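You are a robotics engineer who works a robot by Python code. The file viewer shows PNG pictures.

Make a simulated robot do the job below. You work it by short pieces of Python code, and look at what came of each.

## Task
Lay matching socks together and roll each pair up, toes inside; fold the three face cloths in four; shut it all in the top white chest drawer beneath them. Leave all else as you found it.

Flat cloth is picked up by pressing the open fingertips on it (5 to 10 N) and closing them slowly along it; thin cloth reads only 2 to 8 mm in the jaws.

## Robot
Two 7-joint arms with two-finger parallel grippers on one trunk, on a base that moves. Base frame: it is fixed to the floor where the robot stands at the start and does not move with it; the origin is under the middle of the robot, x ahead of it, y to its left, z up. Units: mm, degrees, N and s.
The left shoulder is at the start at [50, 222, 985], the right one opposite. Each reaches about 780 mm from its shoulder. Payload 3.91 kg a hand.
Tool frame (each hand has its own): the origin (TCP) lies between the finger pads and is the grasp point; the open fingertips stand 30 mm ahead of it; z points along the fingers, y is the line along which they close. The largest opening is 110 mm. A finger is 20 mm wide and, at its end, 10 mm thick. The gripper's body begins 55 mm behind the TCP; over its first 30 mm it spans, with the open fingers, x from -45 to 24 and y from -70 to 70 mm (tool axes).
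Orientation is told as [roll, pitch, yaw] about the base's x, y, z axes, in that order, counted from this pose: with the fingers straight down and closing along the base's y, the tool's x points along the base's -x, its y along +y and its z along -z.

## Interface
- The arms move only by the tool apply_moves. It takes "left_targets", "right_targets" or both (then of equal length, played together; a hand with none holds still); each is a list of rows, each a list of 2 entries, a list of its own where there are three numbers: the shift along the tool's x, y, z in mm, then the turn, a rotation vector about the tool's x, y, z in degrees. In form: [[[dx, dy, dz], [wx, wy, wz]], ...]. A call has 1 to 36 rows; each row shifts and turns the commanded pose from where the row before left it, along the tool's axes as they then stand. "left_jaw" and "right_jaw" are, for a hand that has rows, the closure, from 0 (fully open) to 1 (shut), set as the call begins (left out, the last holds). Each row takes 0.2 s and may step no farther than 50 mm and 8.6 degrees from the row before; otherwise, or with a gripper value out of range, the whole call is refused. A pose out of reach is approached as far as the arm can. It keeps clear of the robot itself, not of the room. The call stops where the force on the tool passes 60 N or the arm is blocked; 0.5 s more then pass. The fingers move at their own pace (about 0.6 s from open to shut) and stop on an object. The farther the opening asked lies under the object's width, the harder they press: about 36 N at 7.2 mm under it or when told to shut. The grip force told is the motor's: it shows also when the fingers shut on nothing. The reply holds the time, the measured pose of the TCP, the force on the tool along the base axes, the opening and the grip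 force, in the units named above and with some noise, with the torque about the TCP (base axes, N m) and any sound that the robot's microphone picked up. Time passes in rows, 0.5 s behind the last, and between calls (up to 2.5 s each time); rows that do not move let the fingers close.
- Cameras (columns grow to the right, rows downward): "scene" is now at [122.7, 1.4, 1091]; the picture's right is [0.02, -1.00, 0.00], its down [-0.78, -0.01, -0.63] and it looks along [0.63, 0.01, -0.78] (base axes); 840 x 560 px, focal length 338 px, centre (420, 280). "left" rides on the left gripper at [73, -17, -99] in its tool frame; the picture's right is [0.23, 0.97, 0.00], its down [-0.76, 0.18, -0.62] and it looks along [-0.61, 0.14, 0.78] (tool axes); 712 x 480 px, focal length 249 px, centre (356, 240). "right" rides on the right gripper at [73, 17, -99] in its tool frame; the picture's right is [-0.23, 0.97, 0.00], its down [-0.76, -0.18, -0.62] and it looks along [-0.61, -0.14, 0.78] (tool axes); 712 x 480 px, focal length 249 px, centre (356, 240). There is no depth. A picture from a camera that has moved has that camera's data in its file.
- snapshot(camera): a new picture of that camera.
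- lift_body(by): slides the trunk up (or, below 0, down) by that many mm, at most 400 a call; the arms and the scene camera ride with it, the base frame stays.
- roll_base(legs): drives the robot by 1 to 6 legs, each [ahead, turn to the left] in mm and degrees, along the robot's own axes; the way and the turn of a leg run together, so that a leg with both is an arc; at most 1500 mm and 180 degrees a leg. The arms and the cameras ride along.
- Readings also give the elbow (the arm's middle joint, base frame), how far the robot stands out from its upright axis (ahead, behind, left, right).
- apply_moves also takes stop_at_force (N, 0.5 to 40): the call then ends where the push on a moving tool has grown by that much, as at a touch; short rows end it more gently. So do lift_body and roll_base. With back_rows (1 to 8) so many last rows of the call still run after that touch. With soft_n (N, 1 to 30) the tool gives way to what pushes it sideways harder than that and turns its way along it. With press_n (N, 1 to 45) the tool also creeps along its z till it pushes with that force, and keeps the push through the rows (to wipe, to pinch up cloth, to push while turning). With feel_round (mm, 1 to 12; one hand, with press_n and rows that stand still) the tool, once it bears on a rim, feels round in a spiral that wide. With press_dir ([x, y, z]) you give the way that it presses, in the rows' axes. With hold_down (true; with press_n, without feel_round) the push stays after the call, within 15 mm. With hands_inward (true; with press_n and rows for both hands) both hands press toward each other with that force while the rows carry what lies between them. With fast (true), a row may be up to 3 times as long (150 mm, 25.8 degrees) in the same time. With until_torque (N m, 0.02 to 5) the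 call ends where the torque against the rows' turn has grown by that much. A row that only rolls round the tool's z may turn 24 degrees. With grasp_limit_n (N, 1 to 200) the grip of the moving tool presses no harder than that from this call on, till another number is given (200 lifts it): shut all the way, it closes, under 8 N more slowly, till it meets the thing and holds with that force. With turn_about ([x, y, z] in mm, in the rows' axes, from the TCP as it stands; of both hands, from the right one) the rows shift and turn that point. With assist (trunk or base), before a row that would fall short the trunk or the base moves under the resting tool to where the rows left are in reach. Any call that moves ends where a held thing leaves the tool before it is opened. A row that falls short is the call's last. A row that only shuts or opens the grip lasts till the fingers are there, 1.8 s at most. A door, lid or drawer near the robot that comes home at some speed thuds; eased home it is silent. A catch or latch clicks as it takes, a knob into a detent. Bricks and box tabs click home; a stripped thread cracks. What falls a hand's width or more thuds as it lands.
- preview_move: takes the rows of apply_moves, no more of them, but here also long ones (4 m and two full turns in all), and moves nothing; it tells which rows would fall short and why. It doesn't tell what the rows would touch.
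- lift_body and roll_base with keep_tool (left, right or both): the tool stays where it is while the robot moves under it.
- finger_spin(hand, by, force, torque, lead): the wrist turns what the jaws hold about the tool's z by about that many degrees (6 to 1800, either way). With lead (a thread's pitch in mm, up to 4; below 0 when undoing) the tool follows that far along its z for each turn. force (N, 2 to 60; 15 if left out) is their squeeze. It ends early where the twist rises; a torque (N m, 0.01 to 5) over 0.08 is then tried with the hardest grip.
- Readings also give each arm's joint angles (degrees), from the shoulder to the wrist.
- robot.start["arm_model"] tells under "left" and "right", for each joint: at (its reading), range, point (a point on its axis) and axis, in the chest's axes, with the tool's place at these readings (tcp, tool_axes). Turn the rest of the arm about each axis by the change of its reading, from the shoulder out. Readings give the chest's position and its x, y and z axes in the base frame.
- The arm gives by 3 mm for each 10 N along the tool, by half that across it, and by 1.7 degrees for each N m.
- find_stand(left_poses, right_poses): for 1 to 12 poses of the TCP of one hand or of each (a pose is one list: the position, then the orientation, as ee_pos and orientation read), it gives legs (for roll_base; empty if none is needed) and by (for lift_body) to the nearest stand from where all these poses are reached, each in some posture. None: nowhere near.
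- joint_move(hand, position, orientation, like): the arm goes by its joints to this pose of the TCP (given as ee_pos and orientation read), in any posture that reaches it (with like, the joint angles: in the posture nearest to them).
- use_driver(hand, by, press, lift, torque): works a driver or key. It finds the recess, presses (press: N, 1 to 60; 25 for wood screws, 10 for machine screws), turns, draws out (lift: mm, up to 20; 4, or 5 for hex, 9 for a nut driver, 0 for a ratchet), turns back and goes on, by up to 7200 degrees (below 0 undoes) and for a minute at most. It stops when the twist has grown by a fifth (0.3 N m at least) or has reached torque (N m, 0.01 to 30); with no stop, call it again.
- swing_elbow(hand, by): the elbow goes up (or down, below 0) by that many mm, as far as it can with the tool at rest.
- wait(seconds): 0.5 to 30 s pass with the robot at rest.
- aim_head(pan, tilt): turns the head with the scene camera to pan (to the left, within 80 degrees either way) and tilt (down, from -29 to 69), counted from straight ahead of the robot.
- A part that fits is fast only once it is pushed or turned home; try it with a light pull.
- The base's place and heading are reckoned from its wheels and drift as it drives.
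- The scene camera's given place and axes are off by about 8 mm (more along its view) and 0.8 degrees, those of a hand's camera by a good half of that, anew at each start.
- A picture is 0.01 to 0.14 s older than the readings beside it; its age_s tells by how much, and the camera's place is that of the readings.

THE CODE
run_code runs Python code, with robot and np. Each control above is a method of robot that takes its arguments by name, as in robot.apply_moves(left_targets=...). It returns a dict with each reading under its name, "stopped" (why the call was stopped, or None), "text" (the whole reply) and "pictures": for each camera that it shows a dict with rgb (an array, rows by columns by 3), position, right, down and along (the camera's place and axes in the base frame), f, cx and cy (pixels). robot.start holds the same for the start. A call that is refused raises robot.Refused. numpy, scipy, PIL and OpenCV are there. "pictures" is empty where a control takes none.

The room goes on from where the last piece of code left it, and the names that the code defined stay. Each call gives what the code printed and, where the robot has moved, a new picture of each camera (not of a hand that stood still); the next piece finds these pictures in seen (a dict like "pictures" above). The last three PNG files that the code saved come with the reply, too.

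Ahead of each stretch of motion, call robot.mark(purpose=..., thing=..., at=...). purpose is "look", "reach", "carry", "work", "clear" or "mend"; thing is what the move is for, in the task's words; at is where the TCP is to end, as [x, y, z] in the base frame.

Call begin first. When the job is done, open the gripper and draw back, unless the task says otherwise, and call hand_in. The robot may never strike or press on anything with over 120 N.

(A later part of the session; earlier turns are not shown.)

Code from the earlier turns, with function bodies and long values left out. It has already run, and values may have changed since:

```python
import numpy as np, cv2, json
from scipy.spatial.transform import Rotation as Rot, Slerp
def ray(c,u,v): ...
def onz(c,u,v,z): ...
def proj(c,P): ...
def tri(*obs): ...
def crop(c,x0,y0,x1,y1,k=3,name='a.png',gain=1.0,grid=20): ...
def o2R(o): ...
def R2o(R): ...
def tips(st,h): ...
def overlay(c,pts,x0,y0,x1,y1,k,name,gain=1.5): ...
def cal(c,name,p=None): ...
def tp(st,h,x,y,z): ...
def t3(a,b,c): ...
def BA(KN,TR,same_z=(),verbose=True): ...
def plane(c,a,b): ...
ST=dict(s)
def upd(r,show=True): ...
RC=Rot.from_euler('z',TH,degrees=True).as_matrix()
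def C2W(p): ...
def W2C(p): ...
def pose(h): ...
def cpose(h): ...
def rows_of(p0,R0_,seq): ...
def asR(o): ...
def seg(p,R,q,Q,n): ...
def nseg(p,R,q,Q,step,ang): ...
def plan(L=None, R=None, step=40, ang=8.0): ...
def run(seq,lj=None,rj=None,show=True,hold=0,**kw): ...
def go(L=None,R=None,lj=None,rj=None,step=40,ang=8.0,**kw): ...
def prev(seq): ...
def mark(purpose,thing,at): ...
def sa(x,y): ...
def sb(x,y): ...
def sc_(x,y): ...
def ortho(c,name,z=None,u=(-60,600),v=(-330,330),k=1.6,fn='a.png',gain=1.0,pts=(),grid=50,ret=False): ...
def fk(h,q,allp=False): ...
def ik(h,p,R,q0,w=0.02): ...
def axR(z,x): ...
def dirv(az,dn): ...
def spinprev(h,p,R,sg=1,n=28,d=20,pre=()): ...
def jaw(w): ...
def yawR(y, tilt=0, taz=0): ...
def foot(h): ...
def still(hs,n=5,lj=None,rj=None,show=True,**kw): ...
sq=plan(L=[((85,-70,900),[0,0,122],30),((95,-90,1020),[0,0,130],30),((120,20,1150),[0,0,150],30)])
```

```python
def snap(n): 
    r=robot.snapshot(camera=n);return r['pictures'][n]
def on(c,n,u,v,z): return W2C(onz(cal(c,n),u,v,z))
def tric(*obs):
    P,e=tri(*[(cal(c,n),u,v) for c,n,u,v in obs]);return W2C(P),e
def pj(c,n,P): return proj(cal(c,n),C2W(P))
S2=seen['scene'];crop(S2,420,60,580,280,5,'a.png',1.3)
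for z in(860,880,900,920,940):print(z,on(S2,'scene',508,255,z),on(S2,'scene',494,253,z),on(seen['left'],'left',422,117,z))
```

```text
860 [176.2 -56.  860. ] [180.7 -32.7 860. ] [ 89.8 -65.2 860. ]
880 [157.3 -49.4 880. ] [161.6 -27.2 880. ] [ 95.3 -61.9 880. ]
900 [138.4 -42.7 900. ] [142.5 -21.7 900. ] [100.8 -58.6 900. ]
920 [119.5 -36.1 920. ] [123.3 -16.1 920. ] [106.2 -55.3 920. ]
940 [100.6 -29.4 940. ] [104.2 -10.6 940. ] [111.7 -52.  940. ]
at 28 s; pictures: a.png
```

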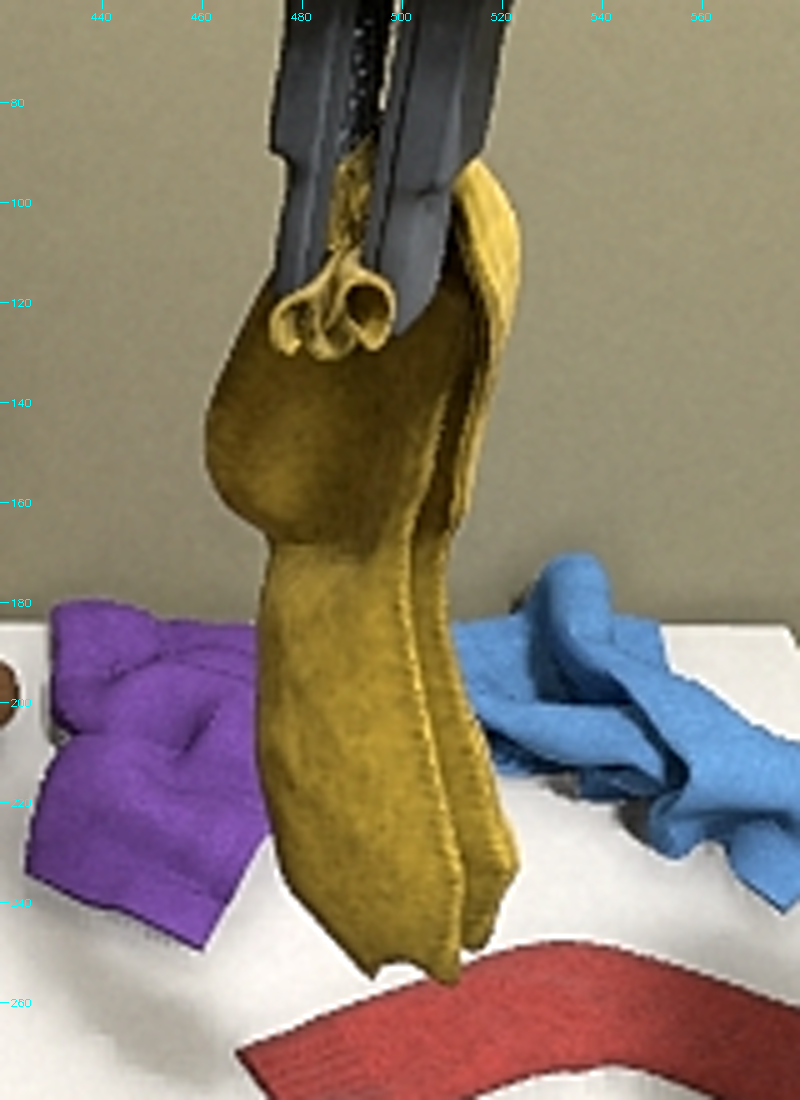

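```python
def spin(R,a): return R@Rot.from_euler('z',a,degrees=True).as_matrix()
RW=axR(dirv(60,20),[0,0,-1]);toe=np.array([125,-25,935.])
pre=toe-105*RW[:,2]
sq=plan(R=[(pre,RW)]);prev(sq)
print(spinprev('right',toe,RW,pre=[(pre,RW)]))
print(spinprev('right',toe,RW,sg=-1,n=5,pre=[(pre,RW)]))
mark('reach','toes of the yellow pair',toe)
r=run(sq,rj=jaw(60))
```

```text
right hand would fall short: row 11, 12, 13, 14 (row 11: joint 7 at its end (1 is at the shoulder); short by 11.0 mm and 7.0 degrees; another posture of the arm reaches the last pose; with assist the robot looks for a place from which the rows are in reach)
right hand would fall short: row 1, 20, 21, 22, 23, 24, 29, 30 (row 1: joint 7 at its end (1 is at the shoulder); short by 44.0 mm and 29.0 degrees; another posture of the arm reaches the last pose; with assist the robot looks for a place from which the rows are in reach)
right hand would fall short: row 1, 5, 6, 7 (row 1: joint 7 at its end (1 is at the shoulder); short by 44.0 mm and 29.0 degrees; another posture of the arm reaches the last pose; with assist the robot looks for a place from which the rows are in reach)
t 33.3 stopped None
  left c [ 119.2   19.8 1147.6] o [ -0.1   0.  149.7] F [0.4, -0.5, -1.0] open 6.2 gf 22.4 q [107, -4, -82, 58, -79, 104, 34]
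  right c [  79.  -147.6  946.1] o [ 17.2 -50.3  24.2] F [-2.1, -0.8, 0.5] open 60.0 gf 0.1 q [74, 80, -96, 122, -99, 21, -173]
   right hand out of reach, approached as far as the arm can: row 11 (row 11: joint 7 at its end (1 is at the shoulder); short by 11.0 mm and 7.0 degrees) | right joints allow a turn about the tool's z of: [340.0, 0.0]
at 33 s; pictures: scene, right
```

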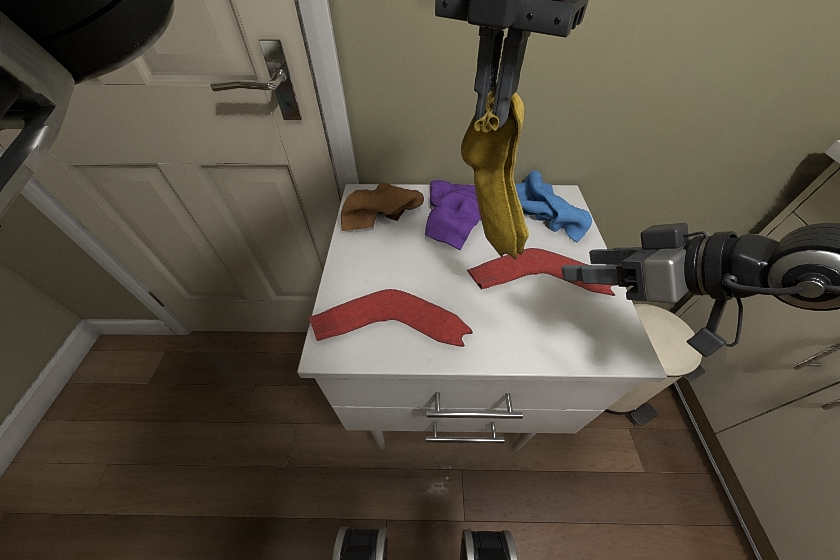

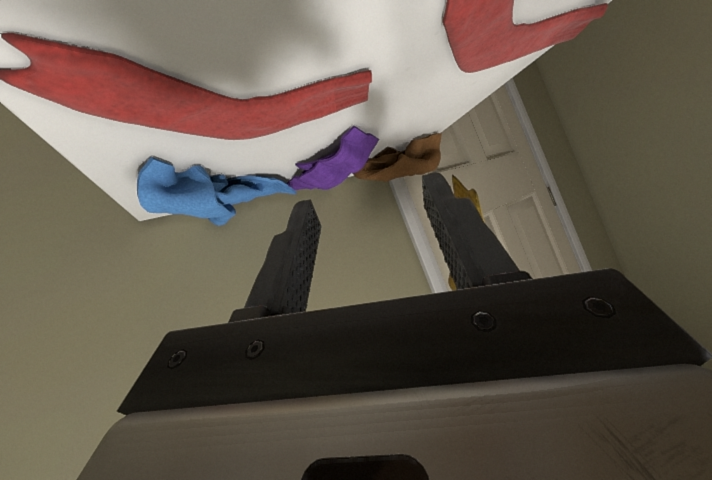

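```python
S2=snap('scene');R2=snap('right');L2=snap('left')
crop(S2,450,170,560,280,7,'a.png',1.3);crop(R2,400,150,530,310,6,'b.png',1.8);crop(L2,290,40,450,240,4,'c.png')
p,R=cpose('right');print(p,R[:,2].round(2).tolist(),R[:,0].round(2).tolist())
```

```text
[  79.  -147.6  946.1] [0.55, 0.57, -0.61] [-0.58, -0.26, -0.77]
at 33 s; pictures: a.png, b.png, c.png
```

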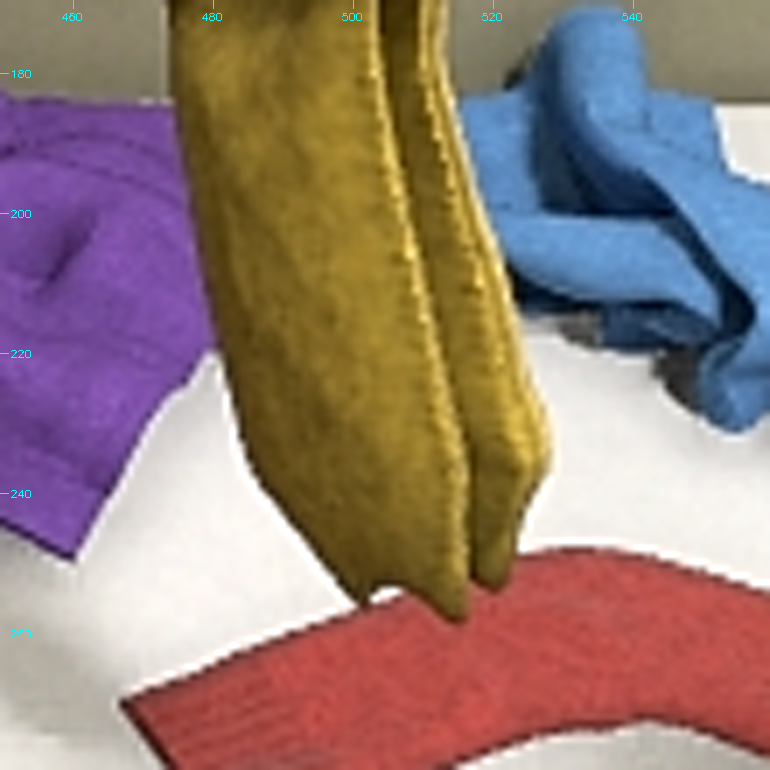

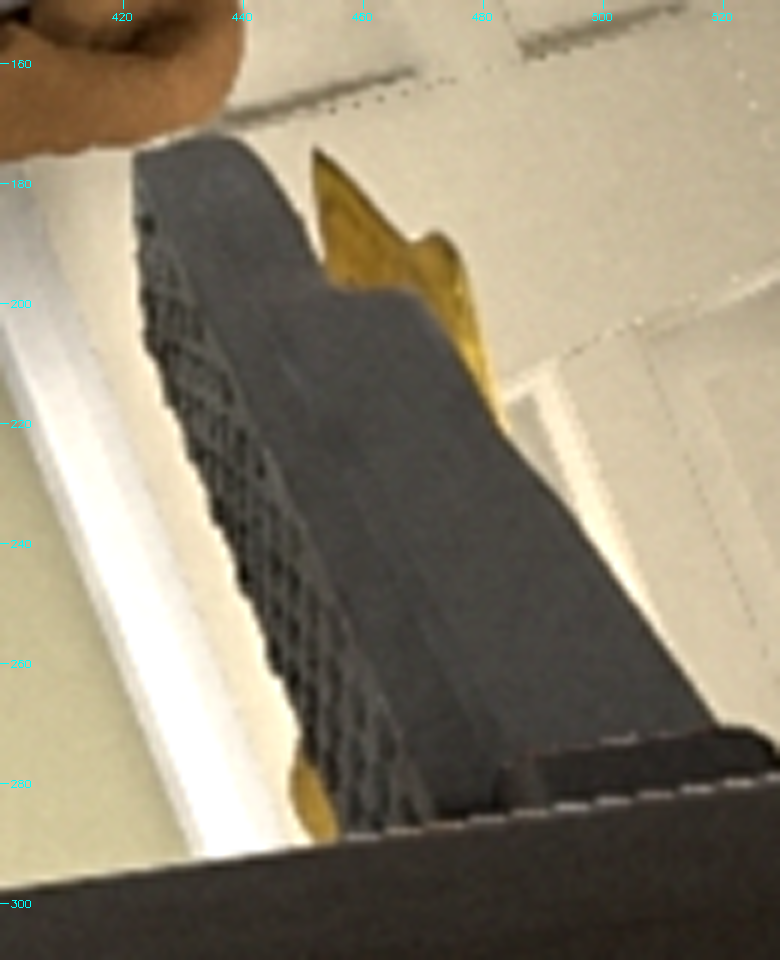

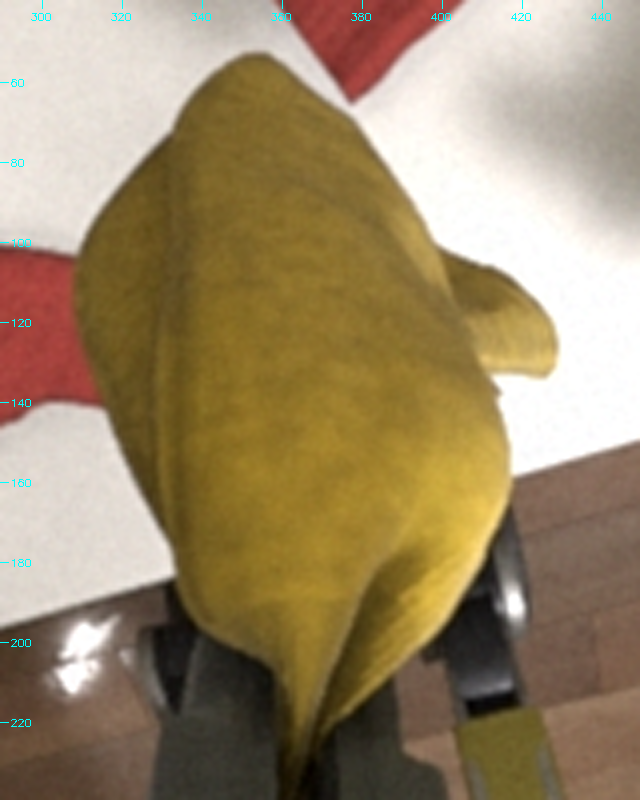

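```python
print(ST['time'])
for a in[(501.7,256.5),(515,258.5),(521,254)]:
    for b in[(452,174),(473,188)]:
        print(a,b,tric((S2,'scene',*a),(R2,'right',*b)))
print('ridge',tric((S2,'scene',528,235),(L2,'left',428,128)))
print('heel',tric((S2,'scene',462,150),(L2,'left',309,110)))
toe=np.array([115,-33,935.])
for az,dn in[(45,20),(45,30),(55,25),(35,25)]:
  for ro in(0,15,30):
    RW=spin(axR(dirv(az,dn),[0,0,-1]),ro)
    print(az,dn,ro,spinprev('right',toe,RW,n=26,pre=[(toe-70*RW[:,2],RW)])[:170])
```

```text
33.3
(501.7, 256.5) (452, 174) (array([115.8, -26.1, 920.6]), [0.1, 0.1])
(501.7, 256.5) (473, 188) (array([103.7, -22.5, 936.6]), [2.4, 2.4])
(515, 258.5) (452, 174) (array([105.9, -42.2, 924.4]), [1.9, 1.9])
(515, 258.5) (473, 188) (array([ 95.2, -38.3, 939. ]), [0.2, 0.2])
(521, 254) (452, 174) (array([105.4, -48.1, 928.3]), [6.4, 6.4])
(521, 254) (473, 188) (array([ 95.1, -44. , 942.3]), [4.1, 4.1])
ridge (array([107.8, -51.1, 970.9]), [0.4, 0.4])
heel (array([ 171. ,   40.4, 1055.8]), [0.2, 0.2])
45 20 0 right hand would fall short: row 23, 24, 25, 26, 27, 28 (row 23: the arm would meet the robot's body; short by 0.0 mm and 20.0 degrees; another posture of the arm reaches
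45 20 15 right hand would fall short: row 22, 23, 24, 25, 26, 27, 28 (row 22: the arm would meet the robot's body; short by 0.0 mm and 16.0 degrees; another posture of the arm rea
45 20 30 right hand would fall short: row 21, 22, 23, 24, 25, 26, 27, 28 (row 21: the arm would meet the robot's body; short by 0.0 mm and 10.0 degrees; another posture of the arm
45 30 0 right hand would fall short: row 22, 23, 24, 25, 26, 27, 28 (row 22: the arm would meet the robot's body; short by 0.0 mm and 7.0 degrees; another posture of the arm reac
45 30 15 right hand would fall short: row 22, 23, 24, 25, 26, 27, 28 (row 22: the arm would meet the robot's body; short by 0.0 mm and 22.0 degrees; another posture of the arm rea
45 30 30 right hand would fall short: row 21, 22, 23, 24, 25, 26, 27, 28 (row 21: the arm would meet the robot's body; short by 0.0 mm and 17.0 degrees; another posture of the arm
55 25 0 right hand would fall short: row 23, 24, 25, 26, 27, 28 (row 23: the arm would meet the robot's body; short by 0.0 mm and 16.0 degrees; another posture of the arm reaches
55 25 15 right hand would fall short: row 22, 23, 24, 25, 26, 27, 28 (row 22: the arm would meet the robot's body; short by 0.0 mm and 11.0 degrees; another posture of the arm rea
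55 25 30 right hand would fall short: row 21, 22, 23, 24, 25, 26, 27, 28 (row 21: the arm would meet the robot's body; short by 0.0 mm and 6.0 degrees; another posture of the arm 
35 25 0 right hand would fall short: row 22, 23, 24, 25, 26, 27, 28 (row 22: the arm would meet the robot's body; short by 0.0 mm and 16.0 degrees; another posture of the arm rea
35 25 15 right hand would fall short: row 21, 22, 23, 24, 25, 26, 27, 28 (row 21: the arm would meet the robot's body; short by 0.0 mm and 10.0 degrees; another posture of the arm
35 25 30 right hand would fall short: row 20, 21, 22, 23, 24, 25, 26, 27, 28 (row 20: the arm would meet the robot's body; short by 0.0 mm and 4.0 degrees; another posture of the
at 33 s; pictures: scene
```

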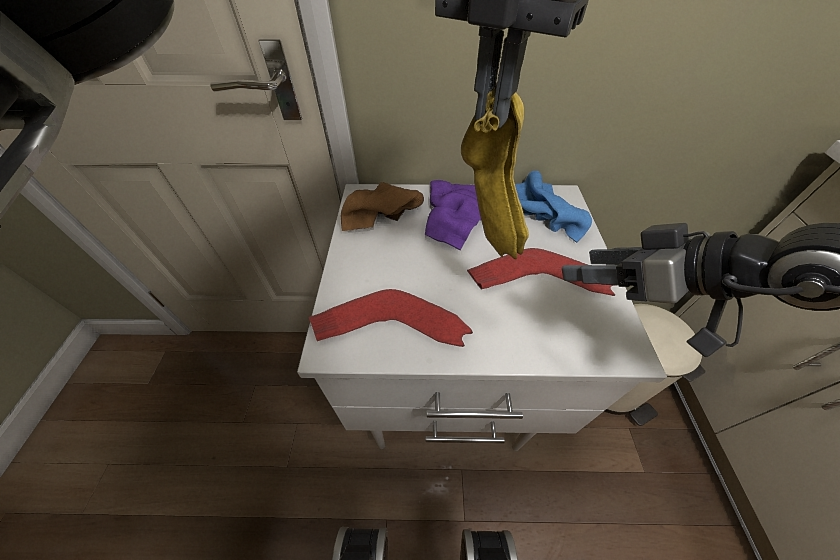

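```python
def prev(seq):
    a={}
    for h in seq:
        v=seq[h]
        if len(v)>36: v=[v[i] for i in np.linspace(0,len(v)-1,36).round().astype(int)]
        a[h+'_targets']=rows_of(*cpose(h),v)
    t=robot.preview_move(**a)['text']
    ok=t.startswith('every row')
    if not ok:print('PREVIEW:',t)
    return ok
def safe(seq,**kw):
    if not prev(seq): raise RuntimeError('preview fell short; nothing moved')
    return run(seq,**kw)
RW=axR(dirv(43,28),[0,0,-1]);cl=np.array([116,-29,950.])-8*RW[:,2]
r=safe(plan(R=[(cl-75*RW[:,2],RW),(cl,RW,25)]))
```

```text
t 35.6 stopped None
  left c [ 119.2   19.7 1147.7] o [ -0.1   0.  149.7] F [0.5, 0.2, -2.2] open 6.2 gf 22.5 q [107, -4, -82, 58, -79, 104, 34]
  right c [111.4 -33.7 954.2] o [ -0.1 -61.9  43. ] F [-0.1, 2.2, -0.3] open 60.0 gf 0.0 q [61, 60, -84, 122, -154, 27, -133]
   right joints allow a turn about the tool's z of: [330.0, -50.0]
at 36 s; pictures: scene, right
```

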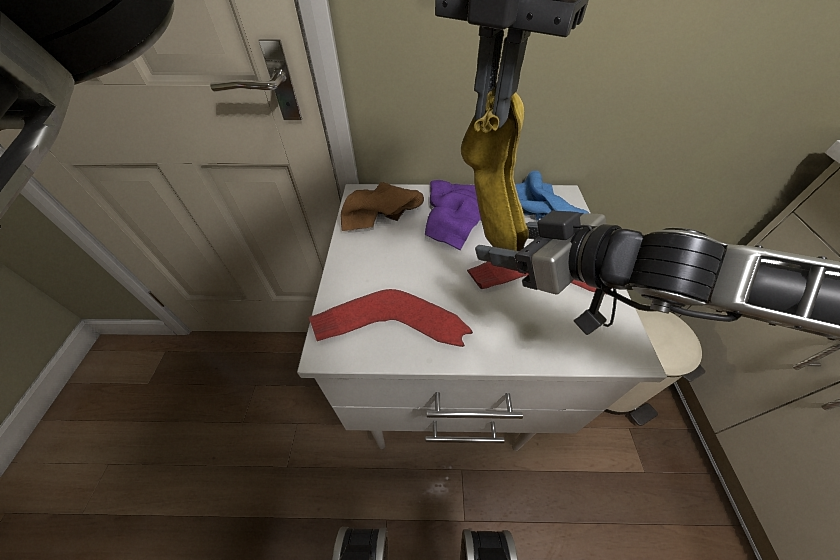

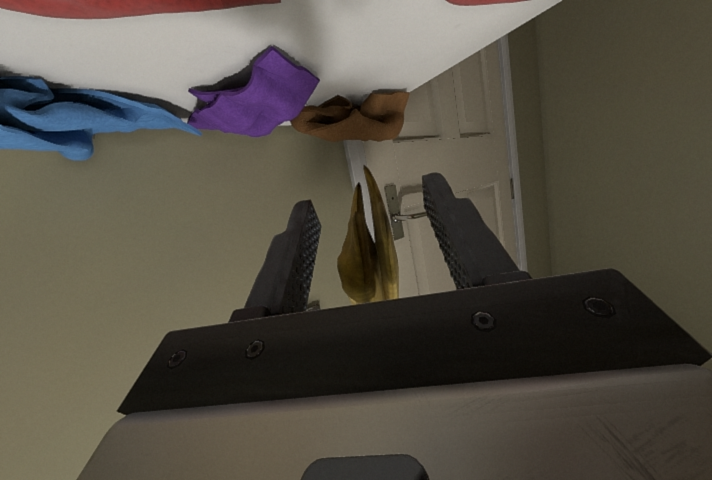

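```python
mark('work','roll up the yellow pair',[111,-34,952])
r=still(['right'],1,rj=1,grasp_limit_n=30)
def smooth(t): return t*t*(3-2*t)
def slerpR(A,B,t): return A@Rot.from_rotvec(Rot.from_matrix(A.T@B).as_rotvec()*t).as_matrix()
CEN=np.array([116,-29,950.]);GOFF=np.array([10,0,20.])
def wind_state(sp,ta,dn,D,az=45,lt=25,ax=0,cen=None):
    cen=CEN if cen is None else cen
    B=axR(dirv(az,dn),[0,0,-1]);z=B[:,2];n=-B[:,0];e1=np.cross(n,z)
    RWs=spin(B,sp);pW=cen-8*z
    t=np.radians(ta);d=np.cos(t)*n+np.sin(t)*e1;o=np.sin(t)*n-np.cos(t)*e1
    G=cen+D*d+18*o*min(1,(sp+ta)/90)+ax*z
    RL=yawR(az+90,lt,az-90)
    return (G-RL@GOFF,RL),(pW,RWs),G
pl,Rl=cpose('left');G0=pl+Rl@GOFF
B=axR(dirv(43,28),[0,0,-1]);n=-B[:,0];e1=np.cross(n,B[:,2]);print('now',(G0-CEN)@n,(G0-CEN)@e1,(G0-CEN)@B[:,2])
def wind_seq(a,b,n,blend=True):
    L=[];W=[];l0,w0,_=wind_state(**a);pl,Rl=cpose('left');pr,Rr=cpose('right')
    dl=pl-l0[0];dr=pr-w0[0];El=Rl@l0[1].T;Er=Rr@w0[1].T
    for t in np.arange(1,n+1)/n:
        st={k:np.array(a[k])+(np.array(b[k])-np.array(a[k]))*t for k in a};l,w,_=wind_state(**st)
        L.append((l[0]+dl*(1-t),slerpR(El,np.eye(3),t)@l[1]));W.append((w[0]+dr*(1-t),slerpR(Er,np.eye(3),t)@w[1]))
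    return {'left':L,'right':W}
A0=dict(sp=0,ta=0,dn=28,D=185,lt=0);A1=dict(sp=140,ta=65,dn=15,D=146,lt=20)
sq=wind_seq(A0,A1,20)
r=safe(sq,hold=2)
```

```text
t 37.4 stopped None
  left c [ 119.2   19.7 1147.7] o [ -0.1   0.  149.7] F [0.5, 0.2, -2.3] open 6.2 gf 22.7 q [107, -4, -82, 58, -79, 104, 34]
  right c [111.4 -33.6 954.2] o [ -0.  -61.9  43. ] F [0.0, 2.2, -0.4] open 3.8 gf 35.7 q [61, 60, -84, 122, -154, 27, -133]
   left_mean force: [0.52, 0.22, -2.24] | right_mean force: [-0.05, 2.18, -0.34] | right joints allow a turn about the tool's z of: [330.0, -50.0]
now 174.97443024991733 23.892988795652848 -49.431702152513836
t 42.0 stopped None
  left c [  30.2   84.1 1040.6] o [  0.   20.  135.4] F [0.6, -1.5, 0.7] open 6.2 gf 21.8 q [94, 27, -85, 118, -98, 81, 48]
  right c [110.5 -34.2 952.1] o [ 67.9  47.5 -61.7] F [-0.3, 3.3, 0.4] open 3.6 gf 35.8 q [15, 48, -36, 119, -132, 22, -41]
   left_mean force: [0.76, -1.56, 0.53] | right_mean force: [0.14, 2.49, 1.3] | left joints allow a turn about the tool's z of: [220.0, -130.0] | right joints allow a turn about the tool's z of: [200.0, -170.0]
at 42 s; pictures: scene, right, left
```

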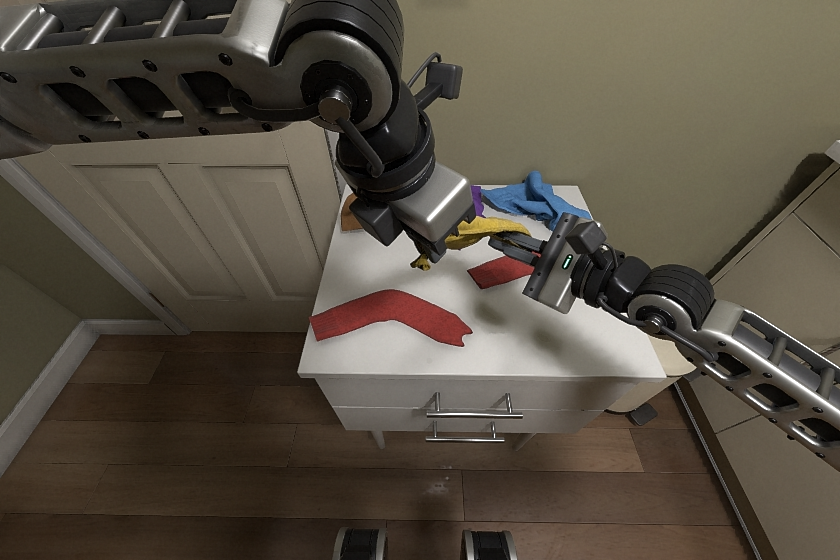

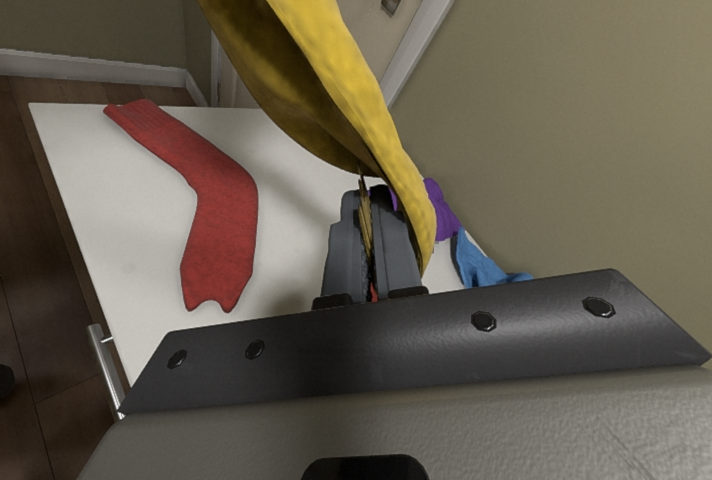

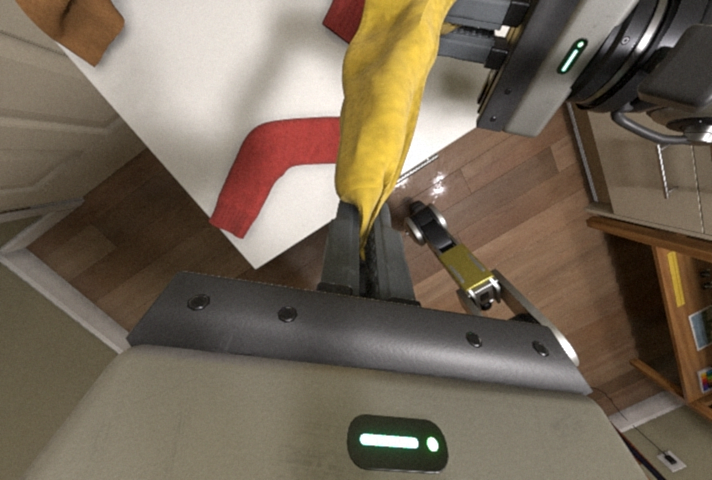

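```python
crop(seen['scene'],400,190,580,310,7,'a.png',1.3);crop(seen['right'],180,0,500,320,3,'b.png',1.2);crop(seen['left'],280,0,540,260,4,'c.png')
```

```text
at 42 s; pictures: a.png, b.png, c.png
```

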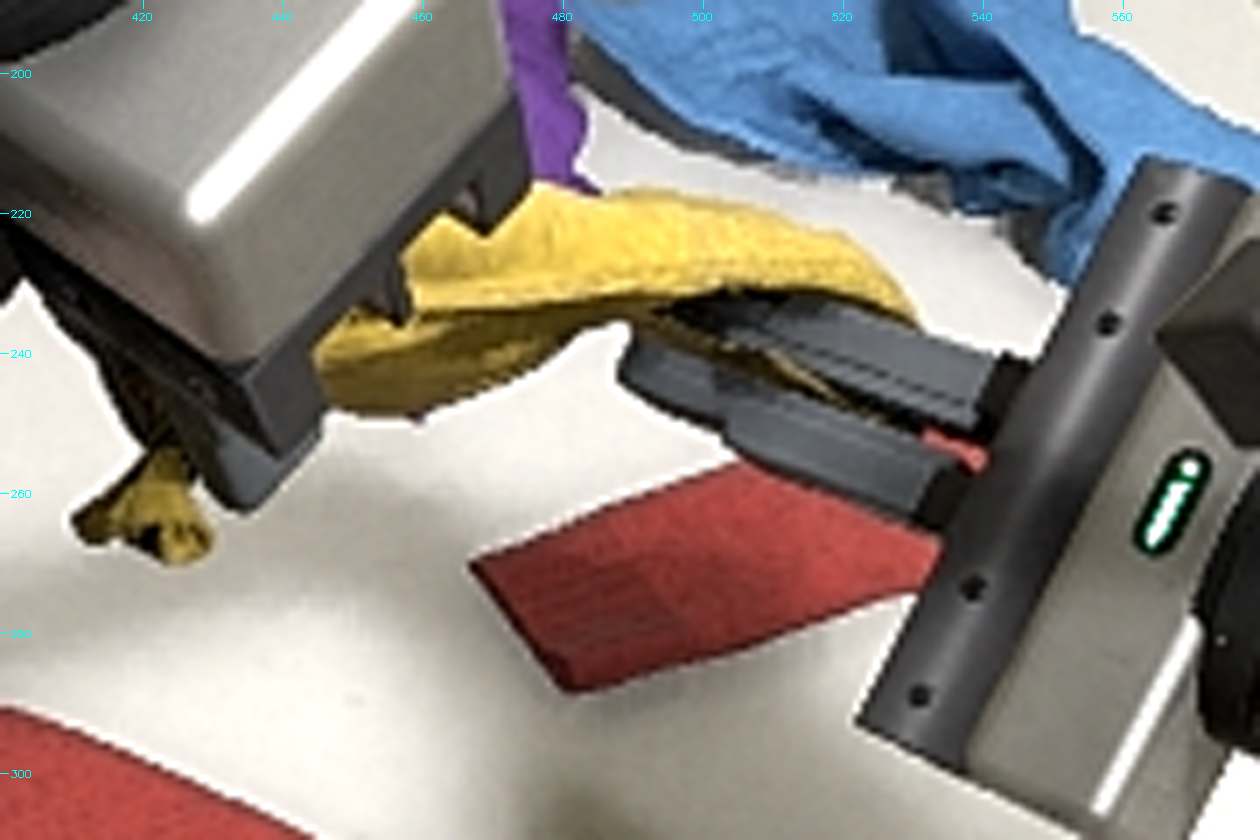

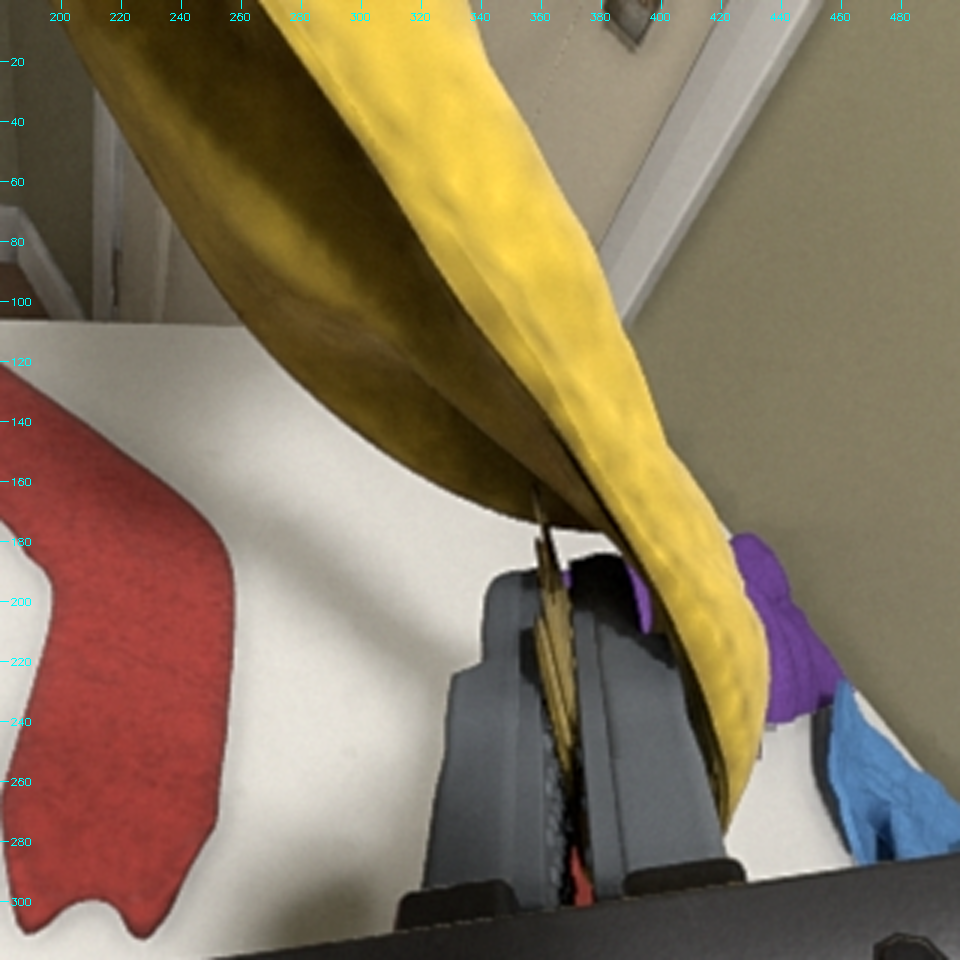

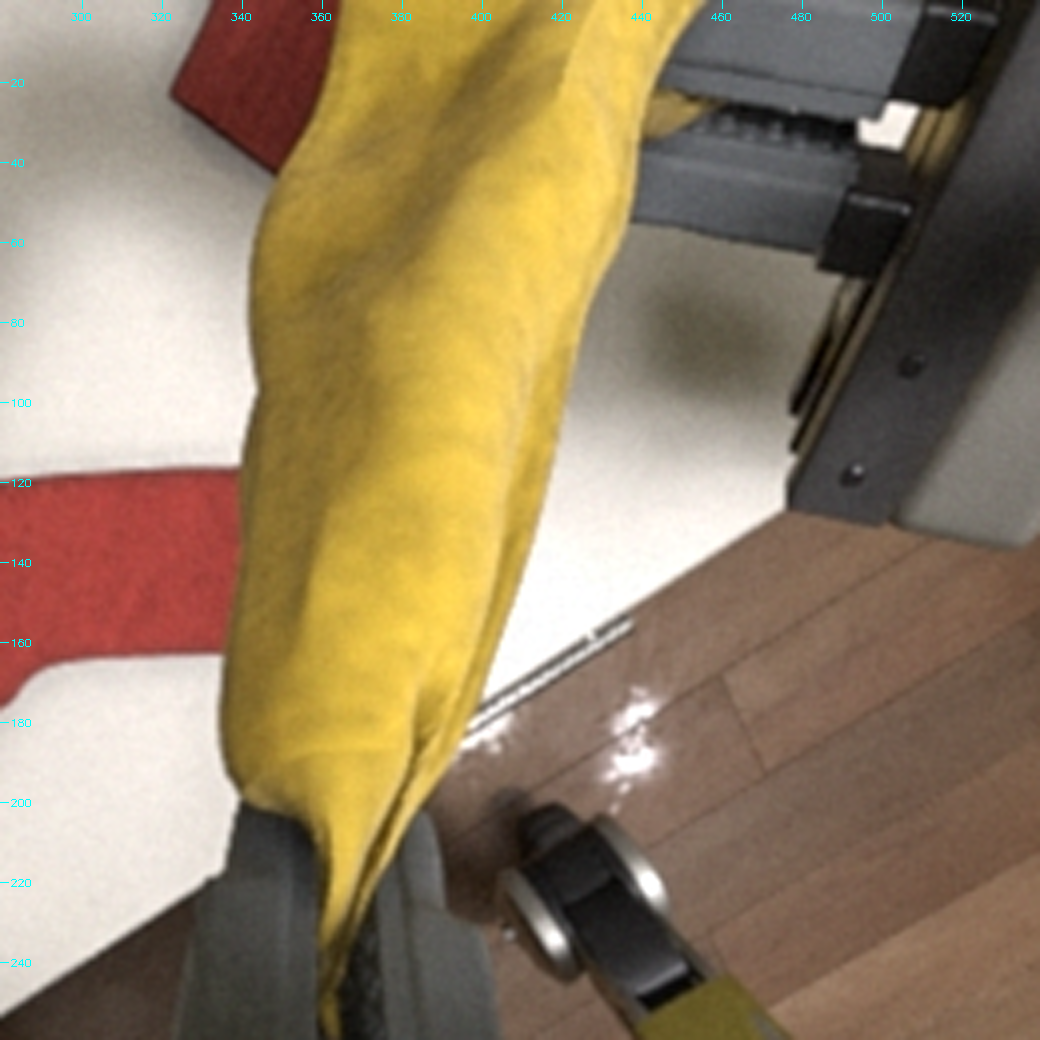

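```python
A1['ax']=0
A2=dict(sp=270,ta=85,dn=15,D=100,lt=30,ax=-14)
sq=wind_seq(A1,A2,18)
r=safe(sq,hold=2)
def shots(r=None):
    return {n:snap(n) for n in('scene','left','right')}
def trio(sc=(400,190,580,310),gain=1.3):
    global PS
    PS=shots()
    crop(PS['scene'],*sc,k=max(2,int(1200/(sc[2]-sc[0]))),name='a.png',gain=gain)
trio()
```

```text
t 46.4 stopped None
  left c [ 28.9  48.8 991.4] o [  0.3  29.9 134.8] F [2.8, -2.0, -1.3] open 6.2 gf 22.2 q [87, 24, -91, 121, -118, 72, 56]
  right c [109.9 -34.1 952.1] o [-75.   -0.2 134.9] F [-2.1, 2.4, 1.7] open 3.6 gf 36.3 q [1, 17, -6, 119, -122, 51, 55]
   left_mean force: [2.54, -1.41, -1.04] | right_mean force: [-1.21, 2.09, 1.66] | left joints allow a turn about the tool's z of: [320.0, -160.0] | right joints allow a turn about the tool's z of: [70.0, -300.0]
at 46 s; pictures: scene, right, left, a.png
```

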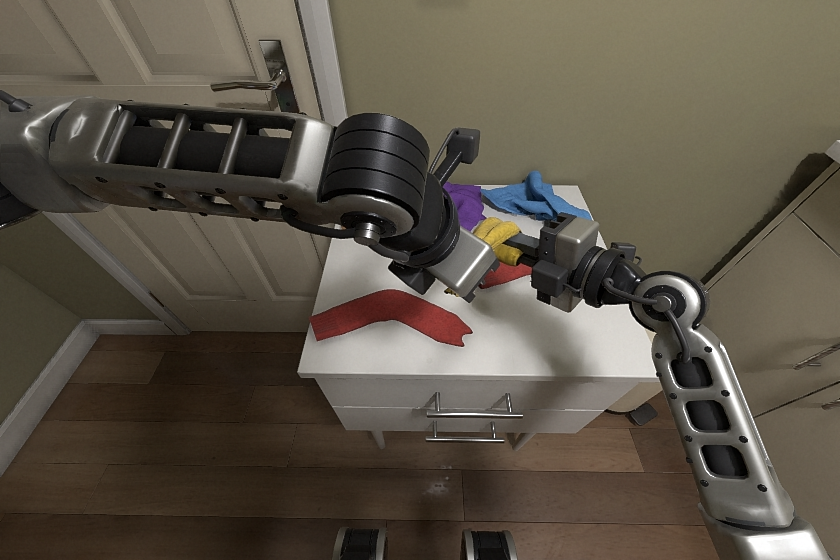

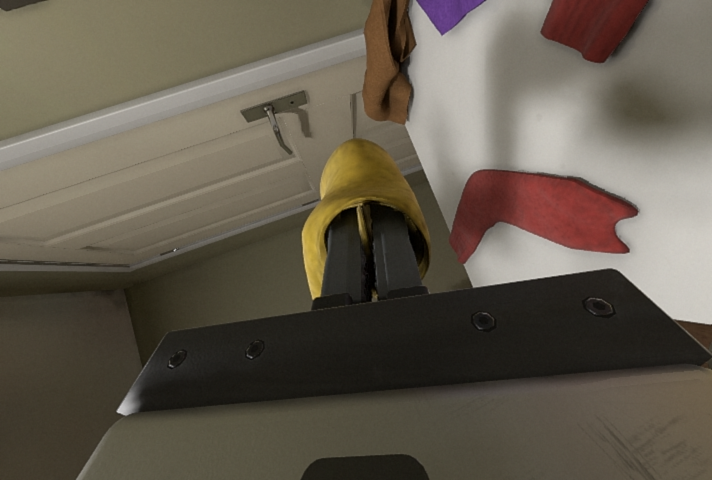

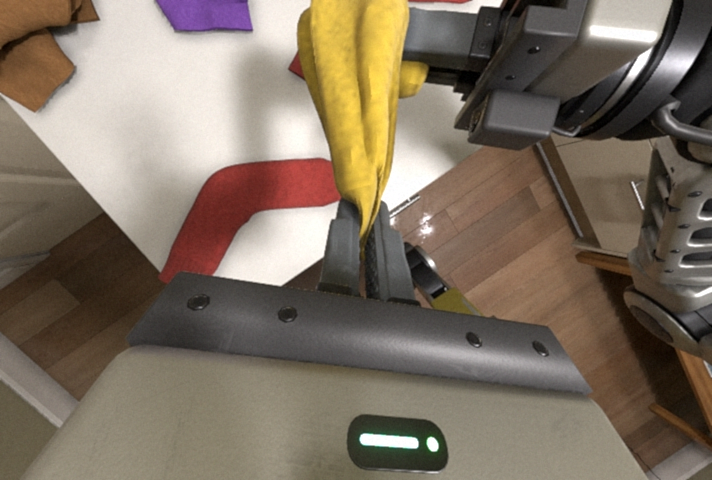

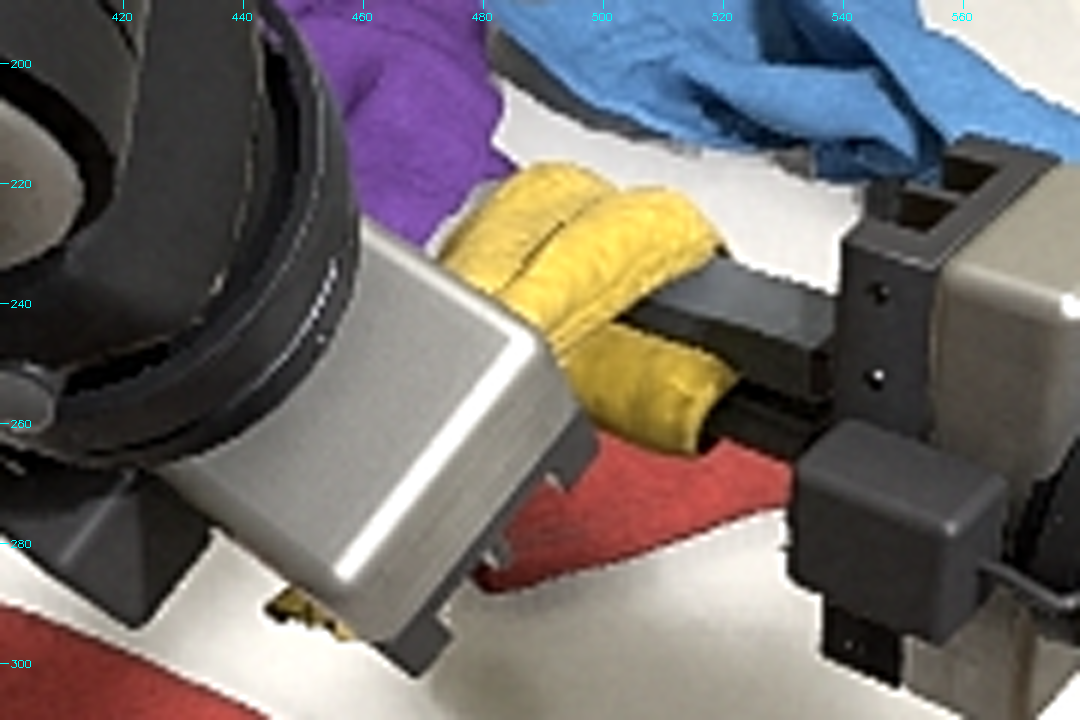

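```python
p,R,pts=fk('right',ST['right_joint angles'],True);print('elbow',pts[3],'wrist',pts[5])
A2['az']=45;A2['cen']=CEN.copy()
for az,dn,cen in[(45,15,CEN),(30,10,CEN),(45,5,CEN),(30,0,CEN),(45,15,CEN+[40,30,0]),(55,15,CEN+[30,40,0])]:
    A3=dict(sp=420,ta=100,dn=dn,D=55,lt=35,ax=-10,az=az,cen=cen)
    print(az,dn,cen,prev(wind_seq(A2,A3,30)))
```

```text
elbow [-278.6 -225.5  888.5] wrist [ -20.  -164.  1001.2]
PREVIEW: right hand would fall short: row 27, 28, 29, 30 (row 27: the arm would meet the robot's body; short by 0.0 mm and 4.0 degrees; another posture of the arm reaches the last pose; with assist the robot looks for a place from which the rows are in reach)
45 15 [116. -29. 950.] False
PREVIEW: right hand would fall short: row 26, 27, 28, 29, 30 (row 26: the arm would meet the robot's body; short by 0.0 mm and 5.0 degrees; another posture of the arm reaches the last pose; with assist the robot looks for a place from which the rows are in reach)
30 10 [116. -29. 950.] False
PREVIEW: right hand would fall short: row 29, 30 (row 29: the arm would meet the robot's body; short by 0.0 mm and 3.0 degrees; another posture of the arm reaches the last pose; with assist the robot looks for a place from which the rows are in reach)
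45 5 [116. -29. 950.] False
PREVIEW: right hand would fall short: row 29, 30 (row 29: the arm would meet the robot's body; short by 0.0 mm and 5.0 degrees; another posture of the arm reaches the last pose; with assist the robot looks for a place from which the rows are in reach)
30 0 [116. -29. 950.] False
PREVIEW: right hand would fall short: row 27, 28, 29, 30 (row 27: the arm would meet the robot's body; short by 2.0 mm and 5.0 degrees; another posture of the arm reaches the last pose; with assist the robot looks for a place from which the rows are in reach)
45 15 [156.   1. 950.] False
PREVIEW: right hand would fall short: row 28, 29, 30 (row 28: the arm would meet the robot's body; short by 1.0 mm and 4.0 degrees; another posture of the arm reaches the last pose; with assist the robot looks for a place from which the rows are in reach)
55 15 [146.  11. 950.] False
at 46 s; pictures: scene
```

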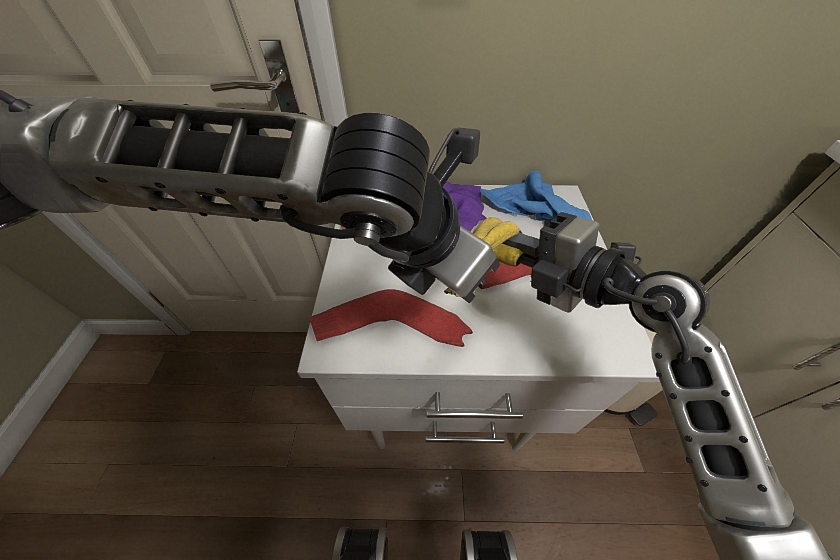

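```python
A3=dict(sp=395,ta=105,dn=10,D=52,lt=38,ax=2,az=45,cen=CEN)
r=safe(wind_seq(A2,A3,17),hold=2)
trio()
```

```text
t 50.3 stopped None
  left c [ 65.6  26.1 965.4] o [ -0.3  38.4 134.9] F [2.8, -2.8, -0.5] open 6.2 gf 22.1 q [82, 22, -93, 115, -131, 64, 57]
  right c [110.9 -34.3 949.9] o [ 73.  -53.7 -31. ] F [-2.9, 4.4, 1.4] open 3.6 gf 35.7 q [-1, -4, 8, 117, -121, 64, 160]
   left_mean force: [2.98, -2.65, -0.36] | right_mean force: [-3.3, 3.82, 1.46] | left joints allow a turn about the tool's z of: [310.0, -160.0] | right joints allow a turn about the tool's z of: [0.0, -360.0]
at 50 s; pictures: scene, right, left, a.png
```

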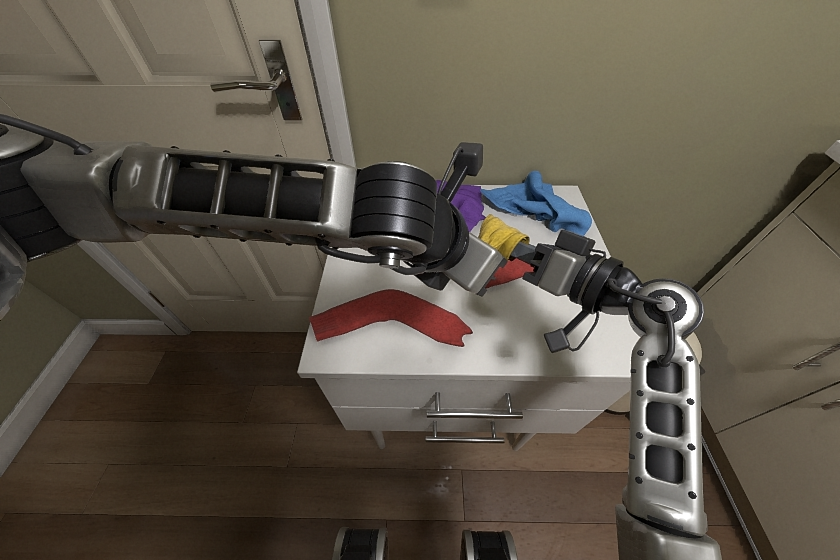

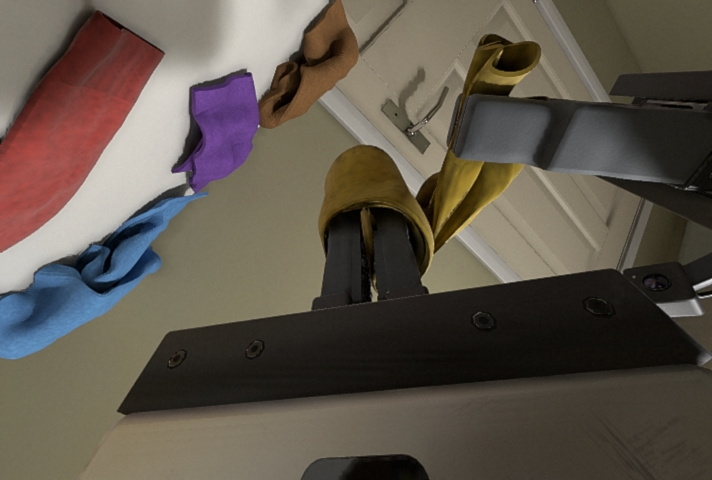

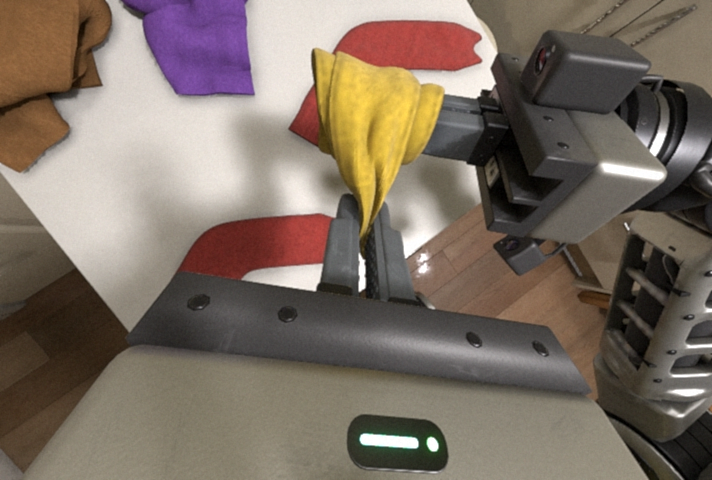

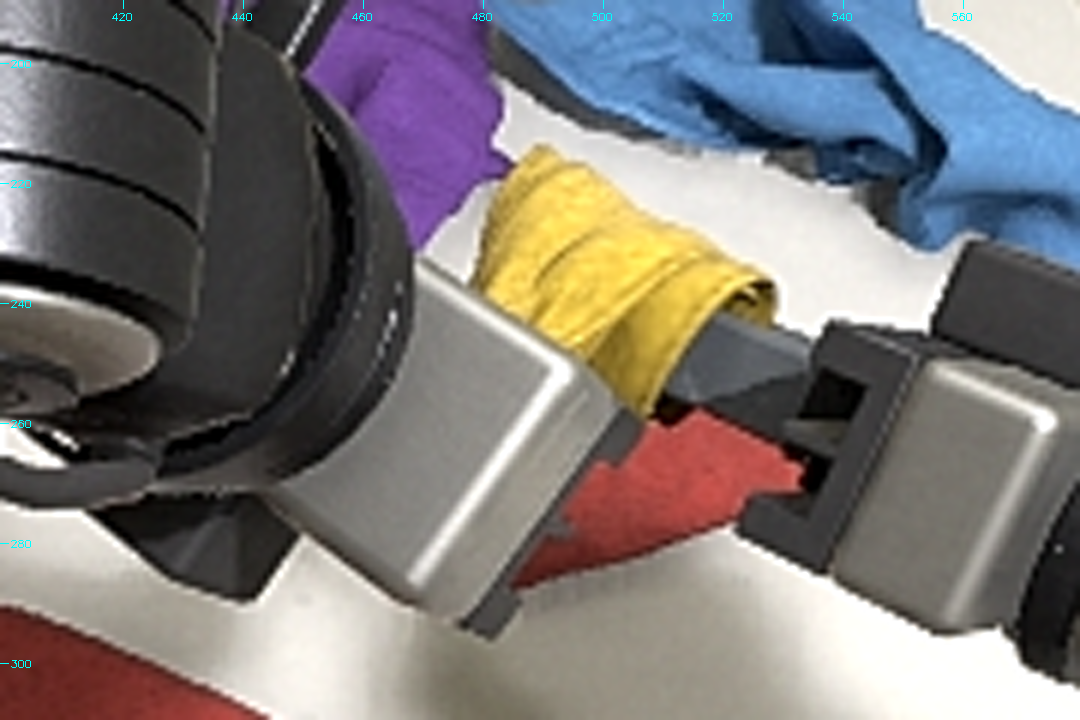

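```python
def intool(h,P): p,R=cpose(h);return (np.array(P)-p)@R
def onplane(c,n,u,v,P0,N):
    o,d=ray(cal(c,n),u,v);o=W2C(o);d=d@RC;return o+d*((np.array(P0)-o)@N)/(d@N)
pr,Rr=cpose('right');camL=W2C(cal(PS['left'],'left')['position']);N=camL-pr;N-=Rr[:,2]*(N@Rr[:,2]);N/=np.linalg.norm(N)
for uv in[(314,49),(314,90),(320,145),(444,87),(427,150),(410,70)]:print(uv,intool('right',onplane(PS['left'],'left',*uv,pr,N)))
for x in(5,10,15):print(x,intool('right',onplane(PS['right'],'right',362,146,pr+x*Rr[:,0],Rr[:,0])))
def ovl(c,n,pts,box,k,fn,gain=1.2): overlay(cal(c,n),C2W(np.array(pts)),*box,k,fn,gain)
ovl(PS['left'],'left',[pr+Rr[:,2]*z for z in(-20,0,30,40,50)]+foot('right'),(270,20,500,250),4,'b.png',1.0)
crop(PS['right'],290,20,560,310,3,'c.png',1.4)
```

```text
(314, 49) [-24.3 -12.6  50.9]
(314, 90) [-7.5 -3.9 49.7]
(320, 145) [18.3  9.4 44.1]
(444, 87) [-16.9  -8.7 -21.6]
(427, 150) [ 12.2   6.3 -21. ]
(410, 70) [-21.6 -11.2  -1.8]
5 [  5.   -1.1 109.6]
10 [10.  -0.3 94.3]
15 [15.   0.5 79. ]
at 50 s; pictures: b.png, c.png
```

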